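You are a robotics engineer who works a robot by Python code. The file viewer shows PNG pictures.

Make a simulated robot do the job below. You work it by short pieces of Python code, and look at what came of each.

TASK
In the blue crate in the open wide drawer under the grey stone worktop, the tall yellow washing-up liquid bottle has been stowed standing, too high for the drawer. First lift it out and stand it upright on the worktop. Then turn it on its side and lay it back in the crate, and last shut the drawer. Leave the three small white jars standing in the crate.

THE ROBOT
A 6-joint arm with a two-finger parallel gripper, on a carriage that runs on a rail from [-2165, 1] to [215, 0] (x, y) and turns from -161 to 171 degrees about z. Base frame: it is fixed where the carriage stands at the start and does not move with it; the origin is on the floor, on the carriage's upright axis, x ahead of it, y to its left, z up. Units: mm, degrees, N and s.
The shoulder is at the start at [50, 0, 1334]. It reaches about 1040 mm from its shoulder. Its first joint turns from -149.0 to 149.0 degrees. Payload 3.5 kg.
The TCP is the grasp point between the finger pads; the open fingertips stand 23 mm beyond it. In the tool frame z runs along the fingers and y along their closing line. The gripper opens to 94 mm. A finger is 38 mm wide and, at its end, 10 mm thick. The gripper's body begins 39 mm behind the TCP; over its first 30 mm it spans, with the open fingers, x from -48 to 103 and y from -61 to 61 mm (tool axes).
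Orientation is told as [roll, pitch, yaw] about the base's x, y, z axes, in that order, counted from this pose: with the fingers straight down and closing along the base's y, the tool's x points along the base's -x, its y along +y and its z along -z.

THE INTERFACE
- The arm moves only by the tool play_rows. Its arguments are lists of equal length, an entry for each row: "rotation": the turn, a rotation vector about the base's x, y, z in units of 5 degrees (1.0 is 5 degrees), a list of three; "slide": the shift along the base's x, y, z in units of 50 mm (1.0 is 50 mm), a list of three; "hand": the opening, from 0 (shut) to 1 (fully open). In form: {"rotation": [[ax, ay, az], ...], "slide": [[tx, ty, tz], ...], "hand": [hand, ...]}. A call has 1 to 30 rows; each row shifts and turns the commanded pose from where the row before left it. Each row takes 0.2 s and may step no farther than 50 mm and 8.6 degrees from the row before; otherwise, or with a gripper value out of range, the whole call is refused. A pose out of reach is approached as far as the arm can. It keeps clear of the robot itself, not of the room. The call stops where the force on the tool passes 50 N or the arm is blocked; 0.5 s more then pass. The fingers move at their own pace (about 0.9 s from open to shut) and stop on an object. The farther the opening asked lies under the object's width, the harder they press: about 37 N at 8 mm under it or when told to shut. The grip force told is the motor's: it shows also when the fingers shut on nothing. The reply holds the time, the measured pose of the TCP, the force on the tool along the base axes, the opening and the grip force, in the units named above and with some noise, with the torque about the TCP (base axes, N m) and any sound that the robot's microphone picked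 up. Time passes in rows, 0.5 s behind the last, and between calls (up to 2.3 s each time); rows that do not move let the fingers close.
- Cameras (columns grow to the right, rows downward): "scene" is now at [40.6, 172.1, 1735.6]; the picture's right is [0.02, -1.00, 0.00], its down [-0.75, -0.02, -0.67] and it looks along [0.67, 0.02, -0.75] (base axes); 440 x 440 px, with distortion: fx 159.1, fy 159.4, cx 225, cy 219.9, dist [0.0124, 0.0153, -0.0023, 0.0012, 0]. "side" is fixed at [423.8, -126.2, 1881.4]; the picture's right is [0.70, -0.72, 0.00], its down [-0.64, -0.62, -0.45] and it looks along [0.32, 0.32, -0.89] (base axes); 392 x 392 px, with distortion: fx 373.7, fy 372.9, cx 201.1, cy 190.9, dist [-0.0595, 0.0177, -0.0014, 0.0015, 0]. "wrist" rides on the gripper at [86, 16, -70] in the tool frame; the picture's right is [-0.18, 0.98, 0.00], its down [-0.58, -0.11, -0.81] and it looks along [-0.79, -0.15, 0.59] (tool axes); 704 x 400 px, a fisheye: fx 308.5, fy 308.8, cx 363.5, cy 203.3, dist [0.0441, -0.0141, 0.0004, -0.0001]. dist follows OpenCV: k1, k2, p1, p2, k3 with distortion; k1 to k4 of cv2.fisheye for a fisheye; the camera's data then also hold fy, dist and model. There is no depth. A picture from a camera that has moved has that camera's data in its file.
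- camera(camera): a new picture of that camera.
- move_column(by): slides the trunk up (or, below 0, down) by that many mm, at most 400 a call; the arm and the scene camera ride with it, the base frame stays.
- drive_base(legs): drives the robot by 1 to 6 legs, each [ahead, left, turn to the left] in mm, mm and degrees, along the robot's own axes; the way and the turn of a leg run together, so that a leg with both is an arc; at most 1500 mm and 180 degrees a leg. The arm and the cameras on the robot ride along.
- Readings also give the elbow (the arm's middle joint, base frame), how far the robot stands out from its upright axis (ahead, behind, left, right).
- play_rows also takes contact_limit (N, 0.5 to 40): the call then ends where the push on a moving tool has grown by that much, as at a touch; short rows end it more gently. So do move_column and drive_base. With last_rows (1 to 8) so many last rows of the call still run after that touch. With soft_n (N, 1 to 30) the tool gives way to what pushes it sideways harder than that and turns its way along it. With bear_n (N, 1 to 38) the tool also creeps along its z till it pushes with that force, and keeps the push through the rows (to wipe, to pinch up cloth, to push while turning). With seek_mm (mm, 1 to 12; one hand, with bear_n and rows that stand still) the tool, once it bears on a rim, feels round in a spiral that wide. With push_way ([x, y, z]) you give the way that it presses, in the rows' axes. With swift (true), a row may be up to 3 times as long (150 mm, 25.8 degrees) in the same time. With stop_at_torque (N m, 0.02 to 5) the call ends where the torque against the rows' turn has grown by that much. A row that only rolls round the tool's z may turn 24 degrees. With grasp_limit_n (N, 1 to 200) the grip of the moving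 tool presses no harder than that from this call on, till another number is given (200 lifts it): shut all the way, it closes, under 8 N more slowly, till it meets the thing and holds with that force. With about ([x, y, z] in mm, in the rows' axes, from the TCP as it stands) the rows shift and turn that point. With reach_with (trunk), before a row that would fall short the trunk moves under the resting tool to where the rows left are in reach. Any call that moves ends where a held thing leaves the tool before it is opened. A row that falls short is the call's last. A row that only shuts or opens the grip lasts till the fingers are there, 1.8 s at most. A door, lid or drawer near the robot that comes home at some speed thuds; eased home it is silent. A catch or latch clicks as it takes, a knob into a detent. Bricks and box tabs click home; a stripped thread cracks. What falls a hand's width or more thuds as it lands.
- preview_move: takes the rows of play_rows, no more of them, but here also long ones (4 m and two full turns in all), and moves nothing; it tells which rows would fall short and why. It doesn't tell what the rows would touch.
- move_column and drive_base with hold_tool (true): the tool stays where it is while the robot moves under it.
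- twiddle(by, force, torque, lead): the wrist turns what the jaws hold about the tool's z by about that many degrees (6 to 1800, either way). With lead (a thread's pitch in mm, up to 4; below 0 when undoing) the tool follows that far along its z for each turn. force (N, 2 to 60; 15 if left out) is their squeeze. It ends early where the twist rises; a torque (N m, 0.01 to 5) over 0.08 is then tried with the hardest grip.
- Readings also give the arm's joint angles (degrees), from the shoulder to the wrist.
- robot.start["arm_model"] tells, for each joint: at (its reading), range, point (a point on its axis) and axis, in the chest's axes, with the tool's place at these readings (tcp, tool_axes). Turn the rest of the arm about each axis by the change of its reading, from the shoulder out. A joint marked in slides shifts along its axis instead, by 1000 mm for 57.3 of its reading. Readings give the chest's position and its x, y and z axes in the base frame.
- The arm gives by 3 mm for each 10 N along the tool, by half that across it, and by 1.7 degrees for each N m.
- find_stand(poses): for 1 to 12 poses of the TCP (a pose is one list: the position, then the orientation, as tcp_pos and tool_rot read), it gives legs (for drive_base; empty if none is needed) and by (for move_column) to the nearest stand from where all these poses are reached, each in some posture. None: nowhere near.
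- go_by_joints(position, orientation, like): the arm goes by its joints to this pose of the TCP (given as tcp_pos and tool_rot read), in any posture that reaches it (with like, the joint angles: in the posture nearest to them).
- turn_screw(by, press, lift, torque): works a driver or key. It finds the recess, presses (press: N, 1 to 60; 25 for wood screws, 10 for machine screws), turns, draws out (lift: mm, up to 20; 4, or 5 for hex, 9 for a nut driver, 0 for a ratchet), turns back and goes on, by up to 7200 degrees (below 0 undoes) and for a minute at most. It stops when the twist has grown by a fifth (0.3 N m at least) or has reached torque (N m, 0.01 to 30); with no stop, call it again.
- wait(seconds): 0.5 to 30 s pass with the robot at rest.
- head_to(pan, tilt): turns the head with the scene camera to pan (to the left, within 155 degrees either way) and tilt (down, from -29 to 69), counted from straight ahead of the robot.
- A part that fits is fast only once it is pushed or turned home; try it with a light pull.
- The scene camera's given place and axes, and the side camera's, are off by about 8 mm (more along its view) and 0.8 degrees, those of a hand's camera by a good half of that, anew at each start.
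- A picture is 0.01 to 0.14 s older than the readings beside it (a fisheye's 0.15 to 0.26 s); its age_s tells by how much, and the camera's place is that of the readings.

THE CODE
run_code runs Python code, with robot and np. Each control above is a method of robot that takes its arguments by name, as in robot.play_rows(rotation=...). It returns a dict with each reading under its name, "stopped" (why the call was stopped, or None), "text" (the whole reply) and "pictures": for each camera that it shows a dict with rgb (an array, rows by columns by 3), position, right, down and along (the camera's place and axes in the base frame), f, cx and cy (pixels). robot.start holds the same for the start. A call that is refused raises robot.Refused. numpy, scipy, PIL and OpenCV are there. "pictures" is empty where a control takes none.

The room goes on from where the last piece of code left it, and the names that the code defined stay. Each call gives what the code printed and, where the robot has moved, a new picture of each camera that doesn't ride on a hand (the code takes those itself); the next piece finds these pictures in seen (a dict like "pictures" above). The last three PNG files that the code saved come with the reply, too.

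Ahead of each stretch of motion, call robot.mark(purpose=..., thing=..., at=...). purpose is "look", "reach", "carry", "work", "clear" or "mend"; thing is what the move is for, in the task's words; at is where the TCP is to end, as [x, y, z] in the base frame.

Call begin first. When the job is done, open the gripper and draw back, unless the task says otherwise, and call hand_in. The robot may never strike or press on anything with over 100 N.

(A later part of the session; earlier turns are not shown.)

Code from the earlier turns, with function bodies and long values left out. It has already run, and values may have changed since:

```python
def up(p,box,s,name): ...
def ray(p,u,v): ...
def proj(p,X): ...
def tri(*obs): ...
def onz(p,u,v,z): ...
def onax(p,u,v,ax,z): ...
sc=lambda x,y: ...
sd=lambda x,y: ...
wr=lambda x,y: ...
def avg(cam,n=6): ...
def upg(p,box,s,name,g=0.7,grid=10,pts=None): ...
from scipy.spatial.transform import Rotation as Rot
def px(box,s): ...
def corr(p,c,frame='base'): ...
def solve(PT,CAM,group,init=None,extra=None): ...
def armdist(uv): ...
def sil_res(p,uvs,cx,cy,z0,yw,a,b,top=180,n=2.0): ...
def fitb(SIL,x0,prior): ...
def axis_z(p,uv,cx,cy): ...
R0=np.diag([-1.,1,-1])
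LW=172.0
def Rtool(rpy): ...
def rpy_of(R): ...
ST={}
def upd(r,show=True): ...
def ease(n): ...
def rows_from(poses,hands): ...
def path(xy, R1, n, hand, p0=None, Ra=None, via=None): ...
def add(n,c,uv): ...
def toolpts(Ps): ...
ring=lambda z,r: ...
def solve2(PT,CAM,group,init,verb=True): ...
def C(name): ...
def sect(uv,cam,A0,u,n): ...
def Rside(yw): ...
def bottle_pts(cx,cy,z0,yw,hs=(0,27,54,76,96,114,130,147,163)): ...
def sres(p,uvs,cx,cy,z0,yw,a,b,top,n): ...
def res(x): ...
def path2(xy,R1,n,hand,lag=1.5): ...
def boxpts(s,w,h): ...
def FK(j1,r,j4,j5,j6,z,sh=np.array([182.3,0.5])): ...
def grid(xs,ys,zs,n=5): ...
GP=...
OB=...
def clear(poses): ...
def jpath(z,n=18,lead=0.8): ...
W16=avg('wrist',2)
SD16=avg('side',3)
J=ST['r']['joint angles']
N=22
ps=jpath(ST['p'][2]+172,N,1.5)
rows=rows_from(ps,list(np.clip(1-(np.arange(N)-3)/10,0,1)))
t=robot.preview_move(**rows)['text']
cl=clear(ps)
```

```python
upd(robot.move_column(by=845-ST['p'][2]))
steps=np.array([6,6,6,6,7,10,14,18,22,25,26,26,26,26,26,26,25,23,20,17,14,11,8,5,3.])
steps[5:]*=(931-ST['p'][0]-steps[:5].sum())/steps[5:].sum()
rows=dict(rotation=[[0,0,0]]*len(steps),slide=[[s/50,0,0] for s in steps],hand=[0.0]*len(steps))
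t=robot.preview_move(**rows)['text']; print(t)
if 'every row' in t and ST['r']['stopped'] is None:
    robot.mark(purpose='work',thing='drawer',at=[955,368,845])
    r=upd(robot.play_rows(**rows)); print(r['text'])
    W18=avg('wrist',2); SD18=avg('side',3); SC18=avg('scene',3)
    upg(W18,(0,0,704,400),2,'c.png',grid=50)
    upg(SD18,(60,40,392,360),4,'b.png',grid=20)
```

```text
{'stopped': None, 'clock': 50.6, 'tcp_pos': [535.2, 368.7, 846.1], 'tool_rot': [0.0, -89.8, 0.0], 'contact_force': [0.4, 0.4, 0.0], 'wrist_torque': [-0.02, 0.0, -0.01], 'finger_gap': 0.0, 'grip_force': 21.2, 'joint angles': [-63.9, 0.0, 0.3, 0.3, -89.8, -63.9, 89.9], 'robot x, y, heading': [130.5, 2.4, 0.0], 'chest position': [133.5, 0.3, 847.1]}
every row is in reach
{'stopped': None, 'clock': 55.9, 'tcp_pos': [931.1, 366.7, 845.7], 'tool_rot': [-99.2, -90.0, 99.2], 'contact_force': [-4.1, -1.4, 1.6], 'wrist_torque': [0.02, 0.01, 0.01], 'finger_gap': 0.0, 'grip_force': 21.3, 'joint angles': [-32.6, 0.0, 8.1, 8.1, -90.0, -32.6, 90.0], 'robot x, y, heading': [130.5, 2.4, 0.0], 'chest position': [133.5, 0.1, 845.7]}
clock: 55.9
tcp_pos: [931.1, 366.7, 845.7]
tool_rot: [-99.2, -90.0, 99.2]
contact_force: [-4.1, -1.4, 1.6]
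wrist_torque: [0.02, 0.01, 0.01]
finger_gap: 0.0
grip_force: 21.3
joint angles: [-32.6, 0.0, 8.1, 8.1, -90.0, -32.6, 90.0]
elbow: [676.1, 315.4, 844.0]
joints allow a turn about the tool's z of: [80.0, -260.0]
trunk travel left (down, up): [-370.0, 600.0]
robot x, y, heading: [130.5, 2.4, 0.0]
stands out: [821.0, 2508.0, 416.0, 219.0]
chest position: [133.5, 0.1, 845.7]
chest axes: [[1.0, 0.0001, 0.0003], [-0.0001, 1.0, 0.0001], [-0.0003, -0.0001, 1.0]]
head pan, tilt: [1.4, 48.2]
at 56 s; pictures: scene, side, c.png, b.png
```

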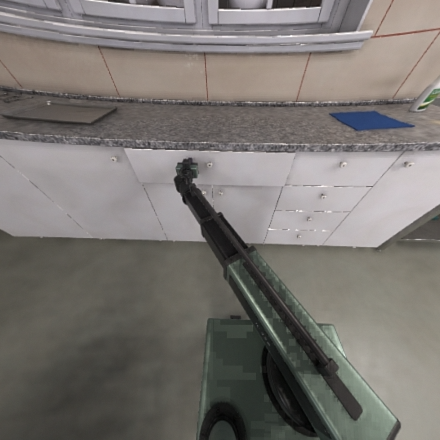

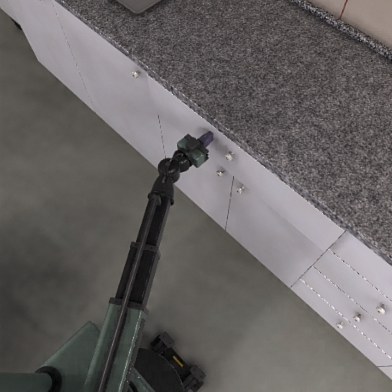

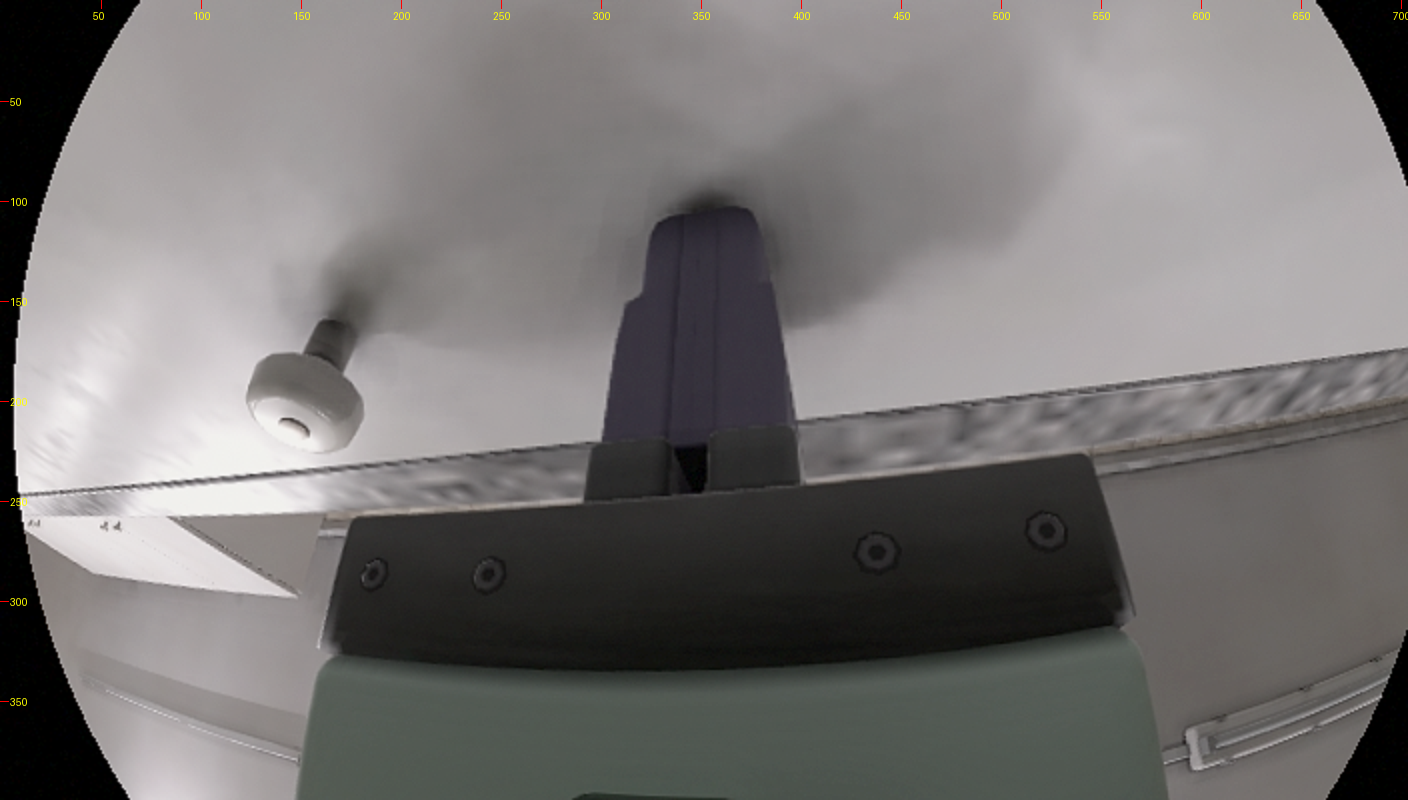

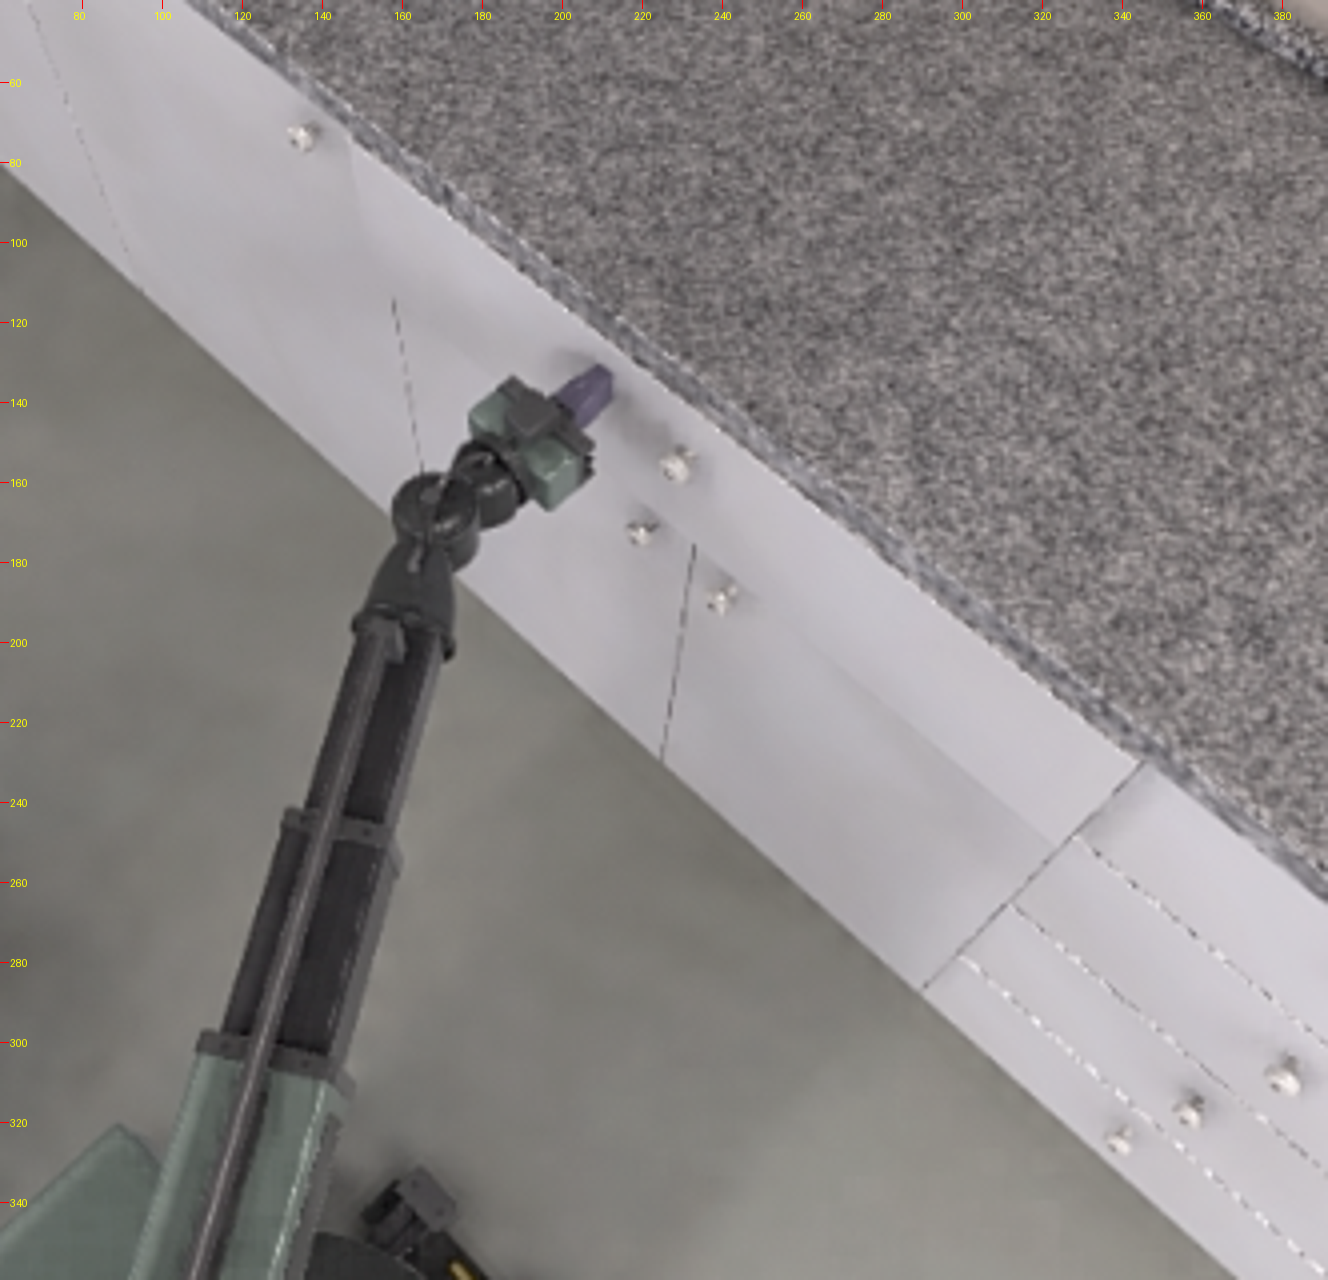

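```python
n=12
r=upd(robot.play_rows(rotation=[[0,0,0]]*n,slide=[[3/50,0,0]]*n,hand=[0.0]*n,contact_limit=12)); print(r['text'])
W19=avg('wrist',2); SD19=avg('side',4); SC19=avg('scene',4)
upg(W19,(0,0,704,400),2,'c.png',grid=50)
upg(SD19,(100,50,392,340),5,'b.png',grid=20)
upg(SC19,(90,120,380,260),5,'a.png',grid=20)
```

```text
{'stopped': "stopped in row 10: the force on the tool changed by as much as was asked; the commanded pose now lies on the row's line, as far along as the tool got", 'clock': 58.4, 'tcp_pos': [952.7, 367.3, 845.8], 'tool_rot': [80.1, -90.0, -80.0], 'contact_force': [-3.0, -1.4, -0.2], 'wrist_torque': [-0.01, 0.0, -0.02], 'finger_gap': 0.0, 'grip_force': 21.3, 'joint angles': [-31.6, 0.0, 8.6, 8.6, -90.0, -31.7, 90.0], 'robot x, y, heading': [130.6, 2.4, 0.0], 'chest position': [133.7, -0.0, 845.7]}
clock: 58.4
tcp_pos: [952.7, 367.3, 845.8]
tool_rot: [80.1, -90.0, -80.0]
contact_force: [-3.0, -1.4, -0.2]
wrist_torque: [-0.01, 0.0, -0.02]
finger_gap: 0.0
grip_force: 21.3
joint angles: [-31.6, 0.0, 8.6, 8.6, -90.0, -31.7, 90.0]
elbow: [693.6, 314.6, 845.9]
joints allow a turn about the tool's z of: [80.0, -260.0]
trunk travel left (down, up): [-370.0, 600.0]
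robot x, y, heading: [130.6, 2.4, 0.0]
stands out: [842.0, 2508.0, 416.0, 218.0]
chest position: [133.7, -0.0, 845.7]
chest axes: [[1.0, -0.0003, 0.0002], [0.0003, 1.0, 0.0001], [-0.0002, -0.0001, 1.0]]
head pan, tilt: [1.4, 48.2]
heard: click
stopped in row 10: the force on the tool changed by as much as was asked; the commanded pose now lies on the row's line, as far along as the tool got
clock: 58.4
tcp_pos: [952.7, 367.3, 845.8]
tool_rot: [80.1, -90.0, -80.0]
contact_force: [-3.0, -1.4, -0.2]
wrist_torque: [-0.01, 0.0, -0.02]
finger_gap: 0.0
grip_force: 21.3
joint angles: [-31.6, 0.0, 8.6, 8.6, -90.0, -31.7, 90.0]
elbow: [693.6, 314.6, 845.9]
joints allow a turn about the tool's z of: [80.0, -260.0]
trunk travel left (down, up): [-370.0, 600.0]
robot x, y, heading: [130.6, 2.4, 0.0]
stands out: [842.0, 2508.0, 416.0, 218.0]
chest position: [133.7, -0.0, 845.7]
chest axes: [[1.0, -0.0003, 0.0002], [0.0003, 1.0, 0.0001], [-0.0002, -0.0001, 1.0]]
head pan, tilt: [1.4, 48.2]
heard: click
stopped in row 10: the force on the tool changed by as much as was asked; the commanded pose now lies on the row's line, as far along as the tool got
at 58 s; pictures: scene, side, c.png, b.png, a.png
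```

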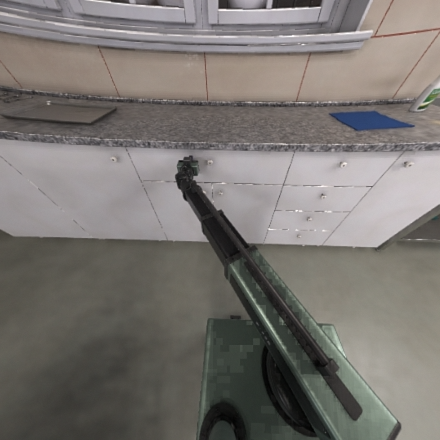

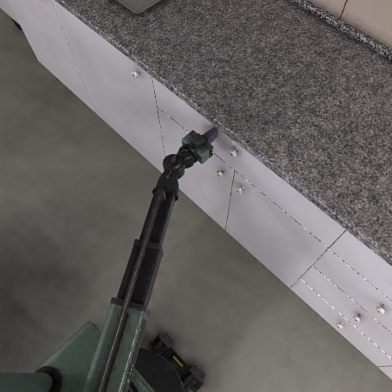

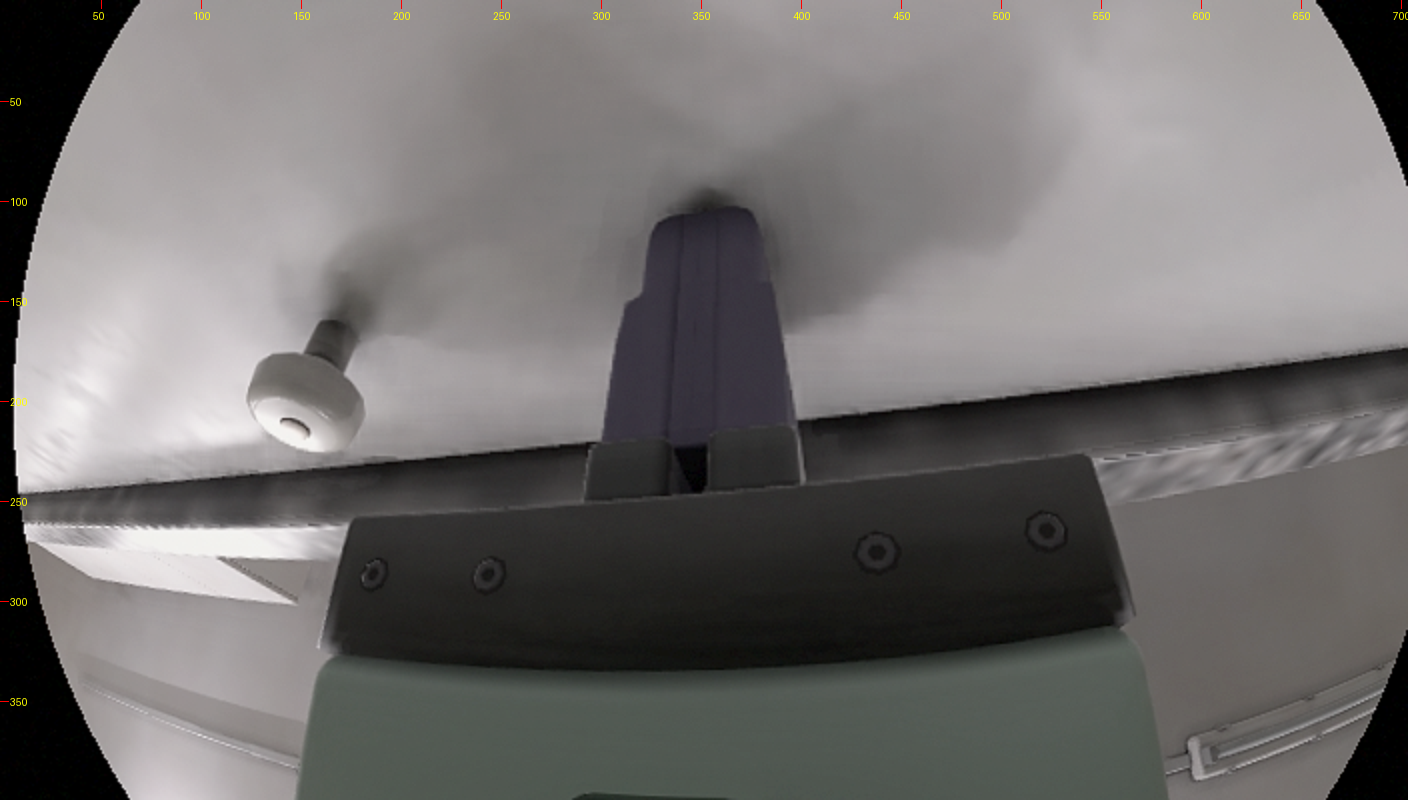

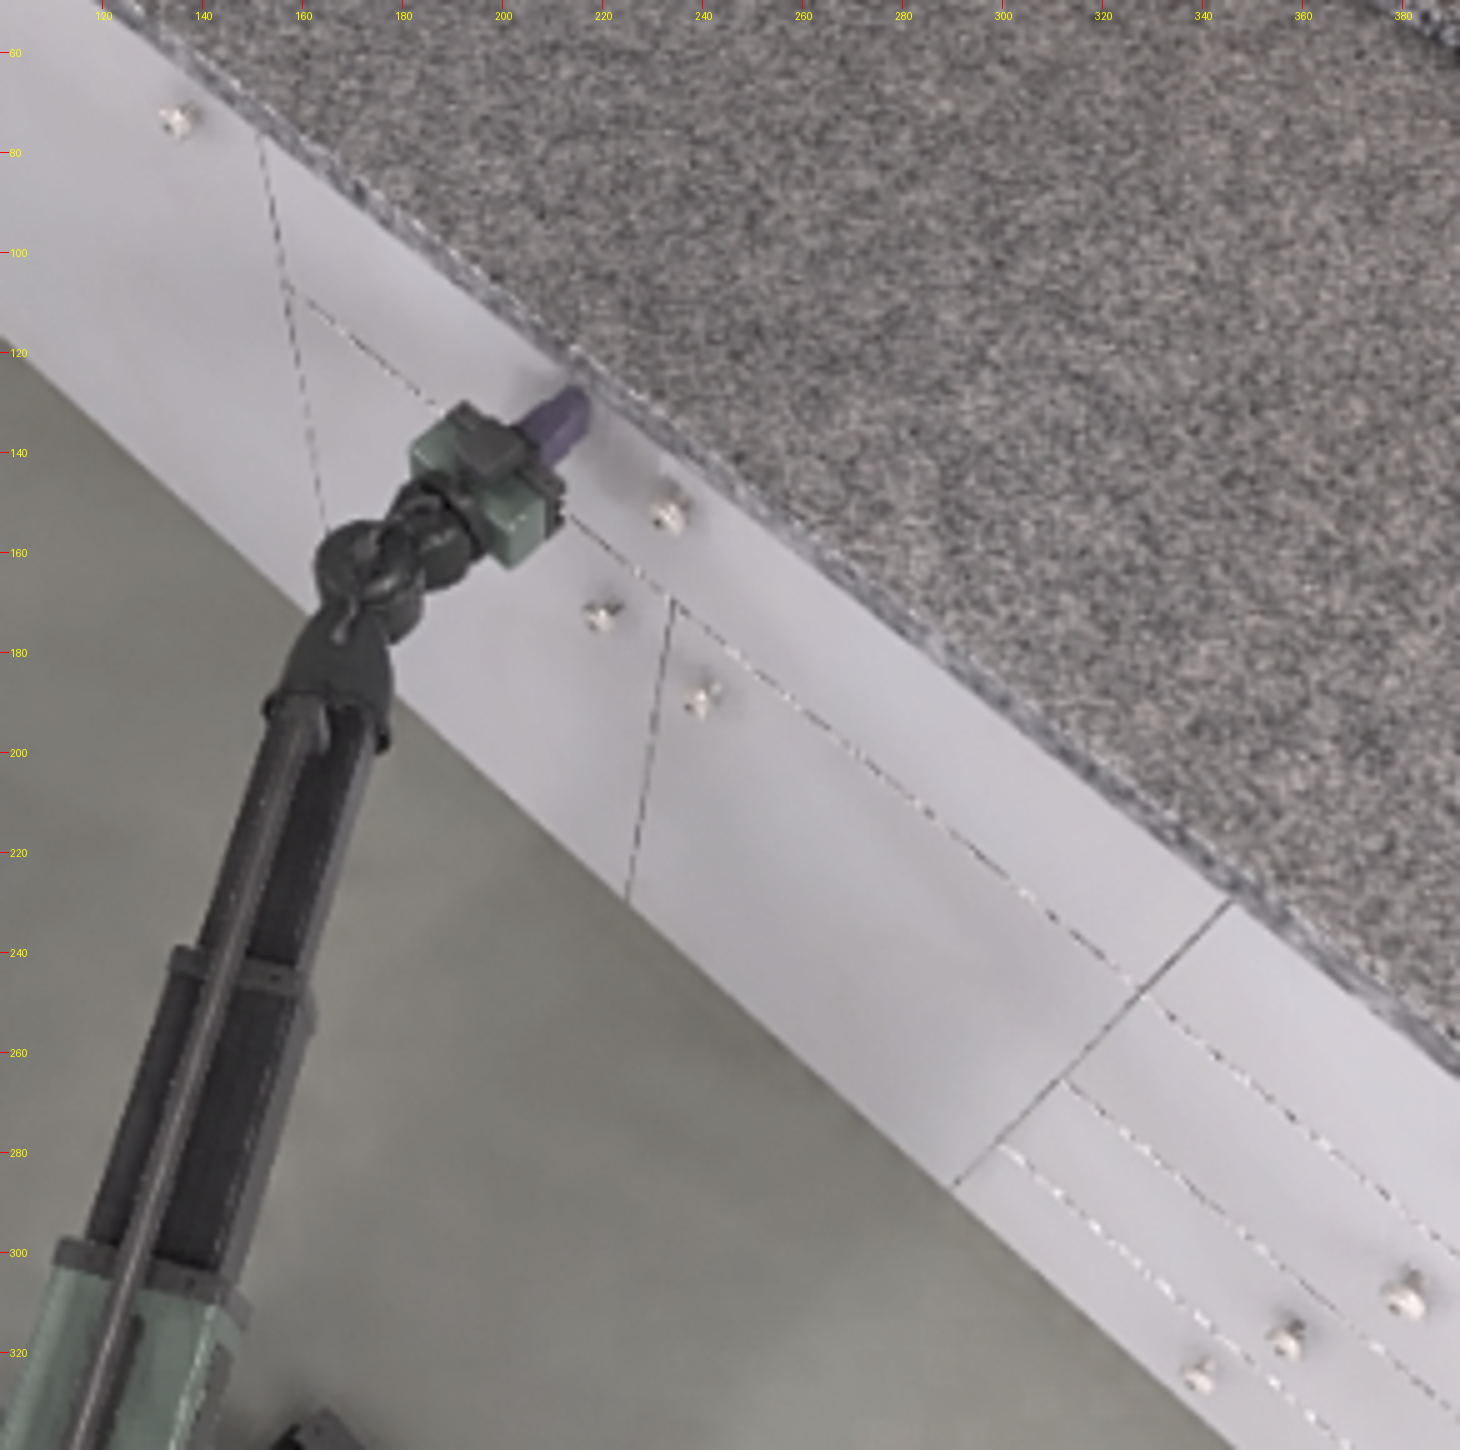

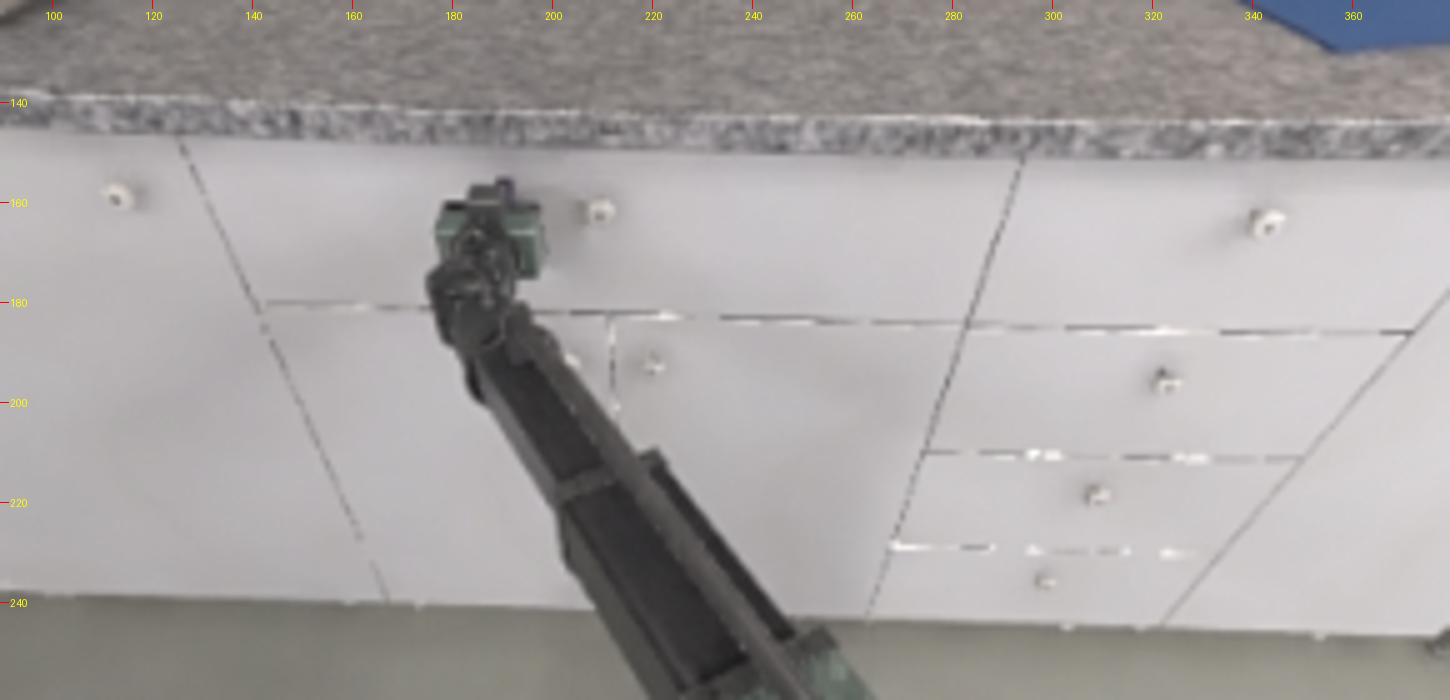

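```python
robot.mark(purpose='clear',thing='drawer',at=[793,367,846])
st=np.diff(ease(8))*160
r=upd(robot.play_rows(rotation=[[0,0,0]]*8,slide=[[-s/50,0,0] for s in st],hand=[0,0.2,0.5,0.8,1,1,1,1]))
SD20=avg('side',4); SC20=avg('scene',4)
upg(SD20,(100,50,392,340),5,'b.png',grid=20)
upg(SC20,(90,120,380,260),5,'a.png',grid=20)
print(r['text'])
```

```text
{'stopped': None, 'clock': 60.9, 'tcp_pos': [792.9, 368.3, 845.5], 'tool_rot': [169.1, -90.1, -169.0], 'contact_force': [0.2, 0.5, 0.6], 'wrist_torque': [-0.02, 0.01, 0.01], 'finger_gap': 94.2, 'grip_force': 0.0, 'joint angles': [-40.0, 0.0, 4.9, 4.9, -90.1, -39.9, 90.1], 'robot x, y, heading': [130.5, 2.4, 0.0], 'chest position': [133.7, 0.1, 845.7]}
clock: 60.9
tcp_pos: [792.9, 368.3, 845.5]
tool_rot: [169.1, -90.1, -169.0]
contact_force: [0.2, 0.5, 0.6]
wrist_torque: [-0.02, 0.01, 0.01]
finger_gap: 94.2
grip_force: 0.0
joint angles: [-40.0, 0.0, 4.9, 4.9, -90.1, -39.9, 90.1]
elbow: [543.7, 302.5, 845.2]
joints allow a turn about the tool's z of: [80.0, -260.0]
trunk travel left (down, up): [-370.0, 600.0]
robot x, y, heading: [130.5, 2.4, 0.0]
stands out: [684.0, 2508.0, 428.0, 219.0]
chest position: [133.7, 0.1, 845.7]
chest axes: [[1.0, 0.0, 0.0], [0.0, 1.0, 0.0], [0.0, 0.0, 1.0]]
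head pan, tilt: [1.4, 48.3]
at 61 s; pictures: scene, side, b.png, a.png
```

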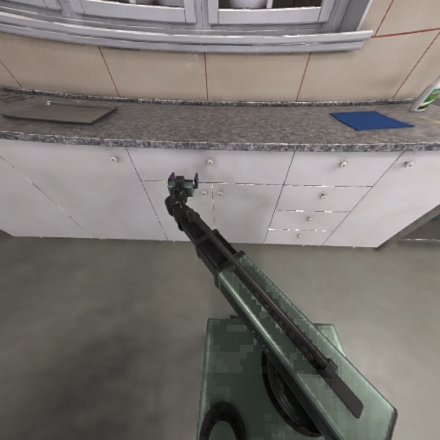

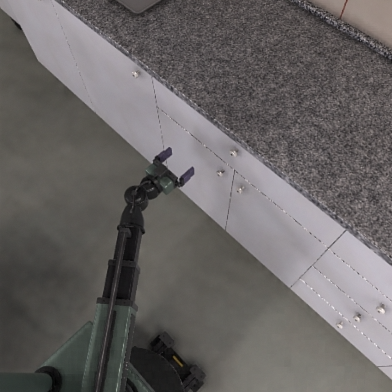

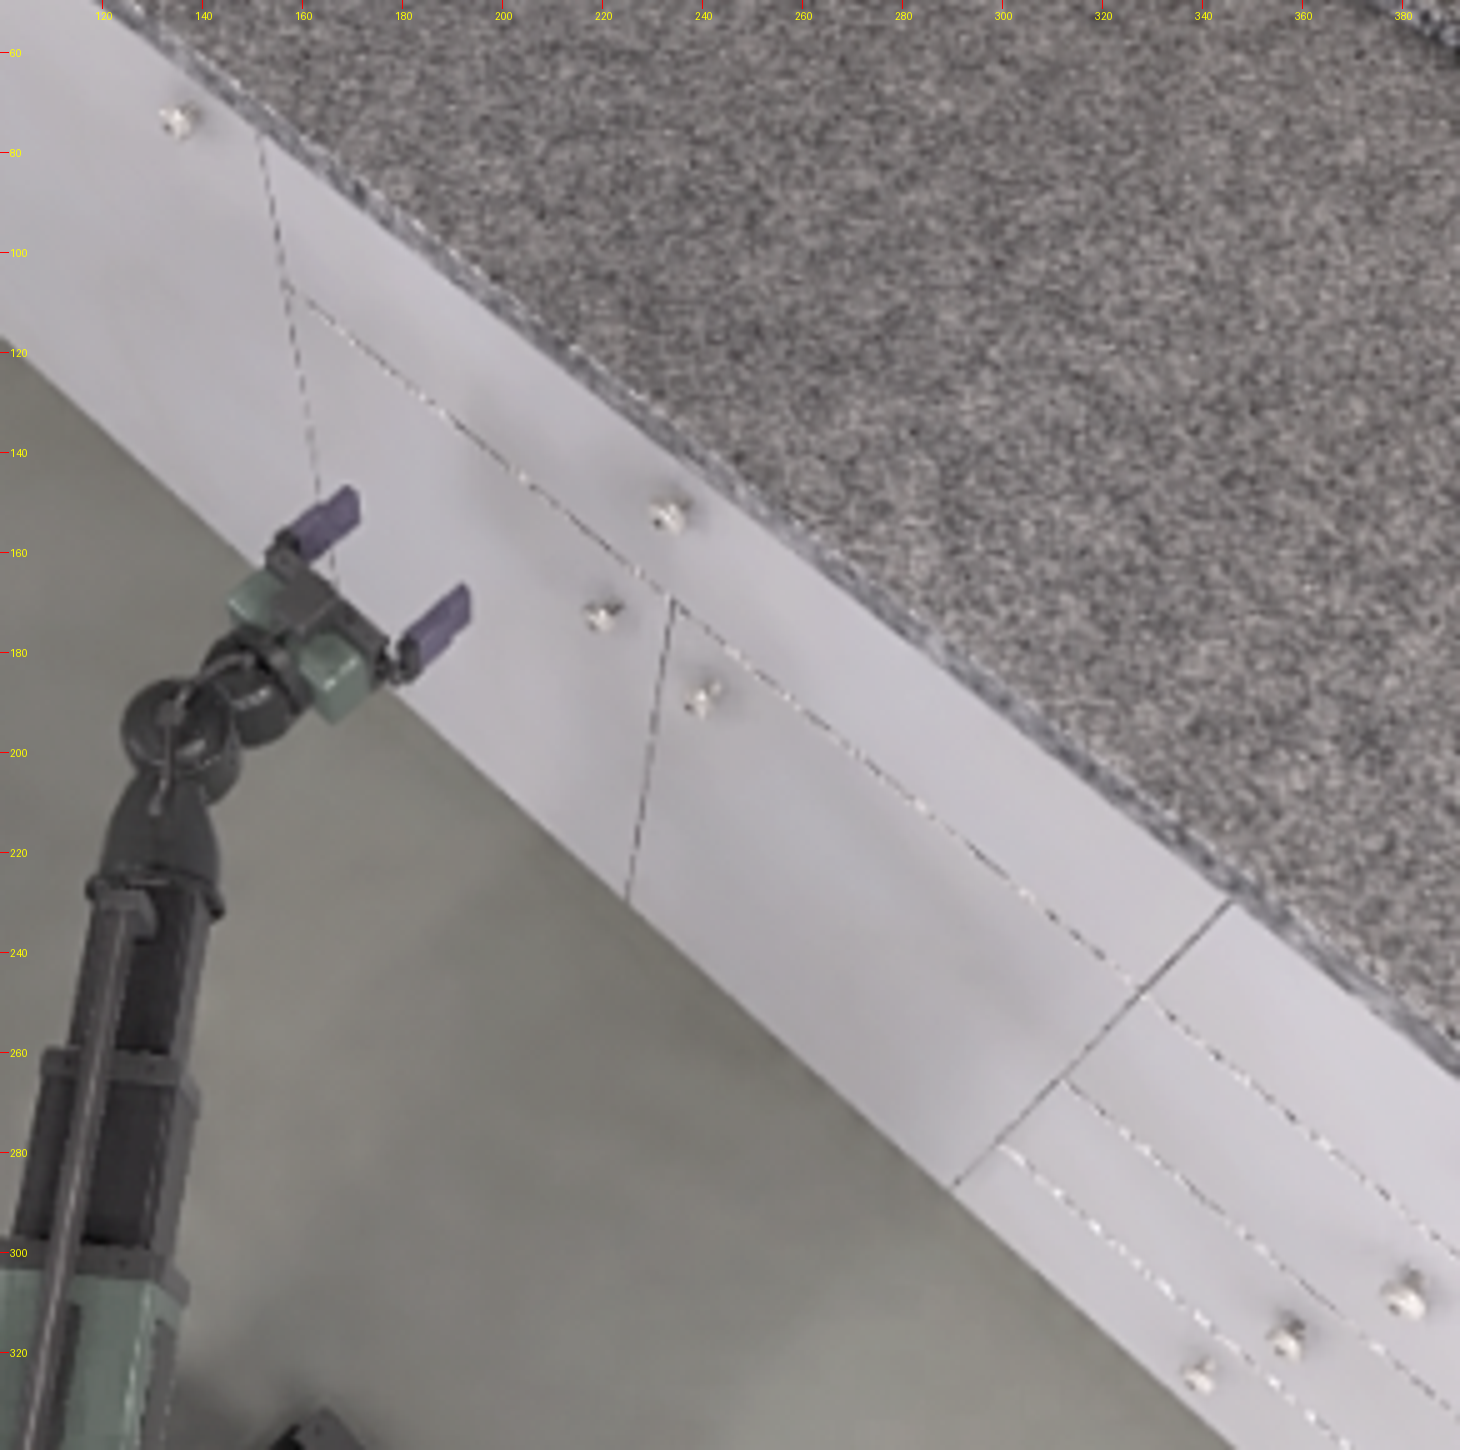

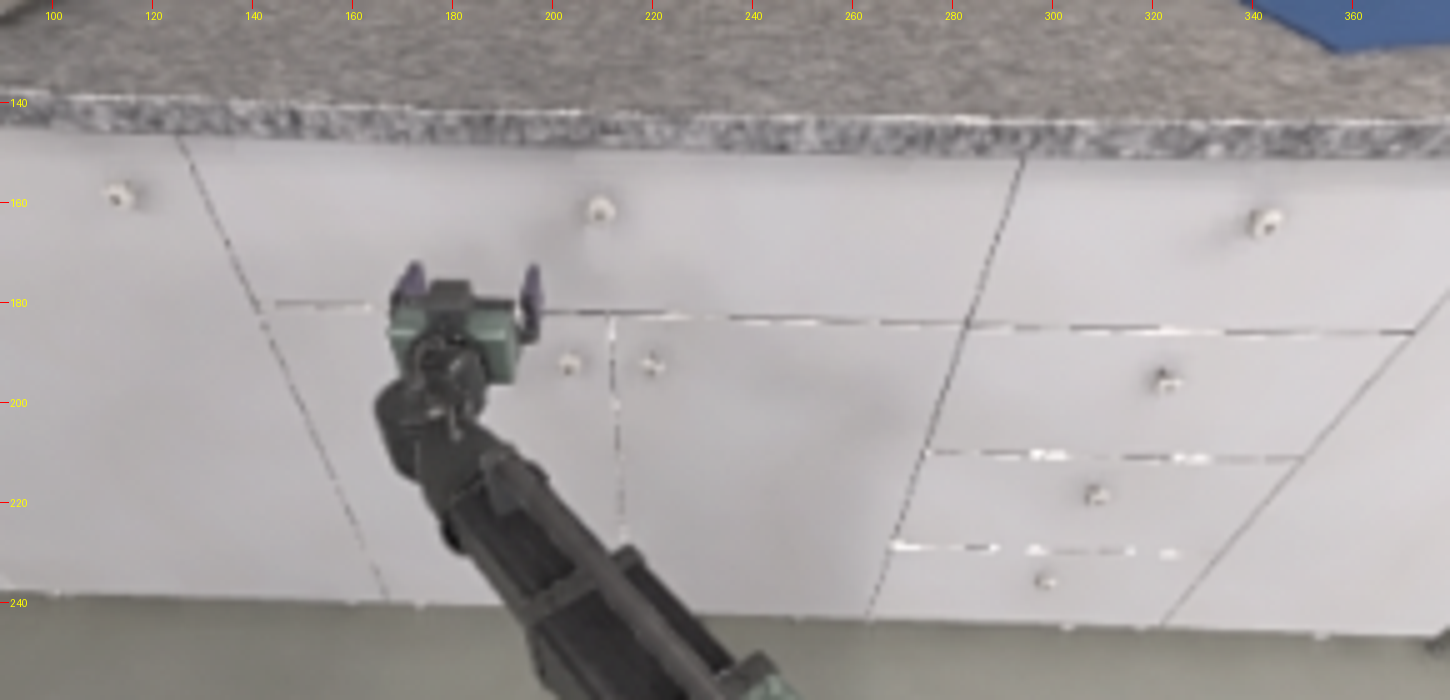

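Request:
hand_in()

```text
Handed in.
```

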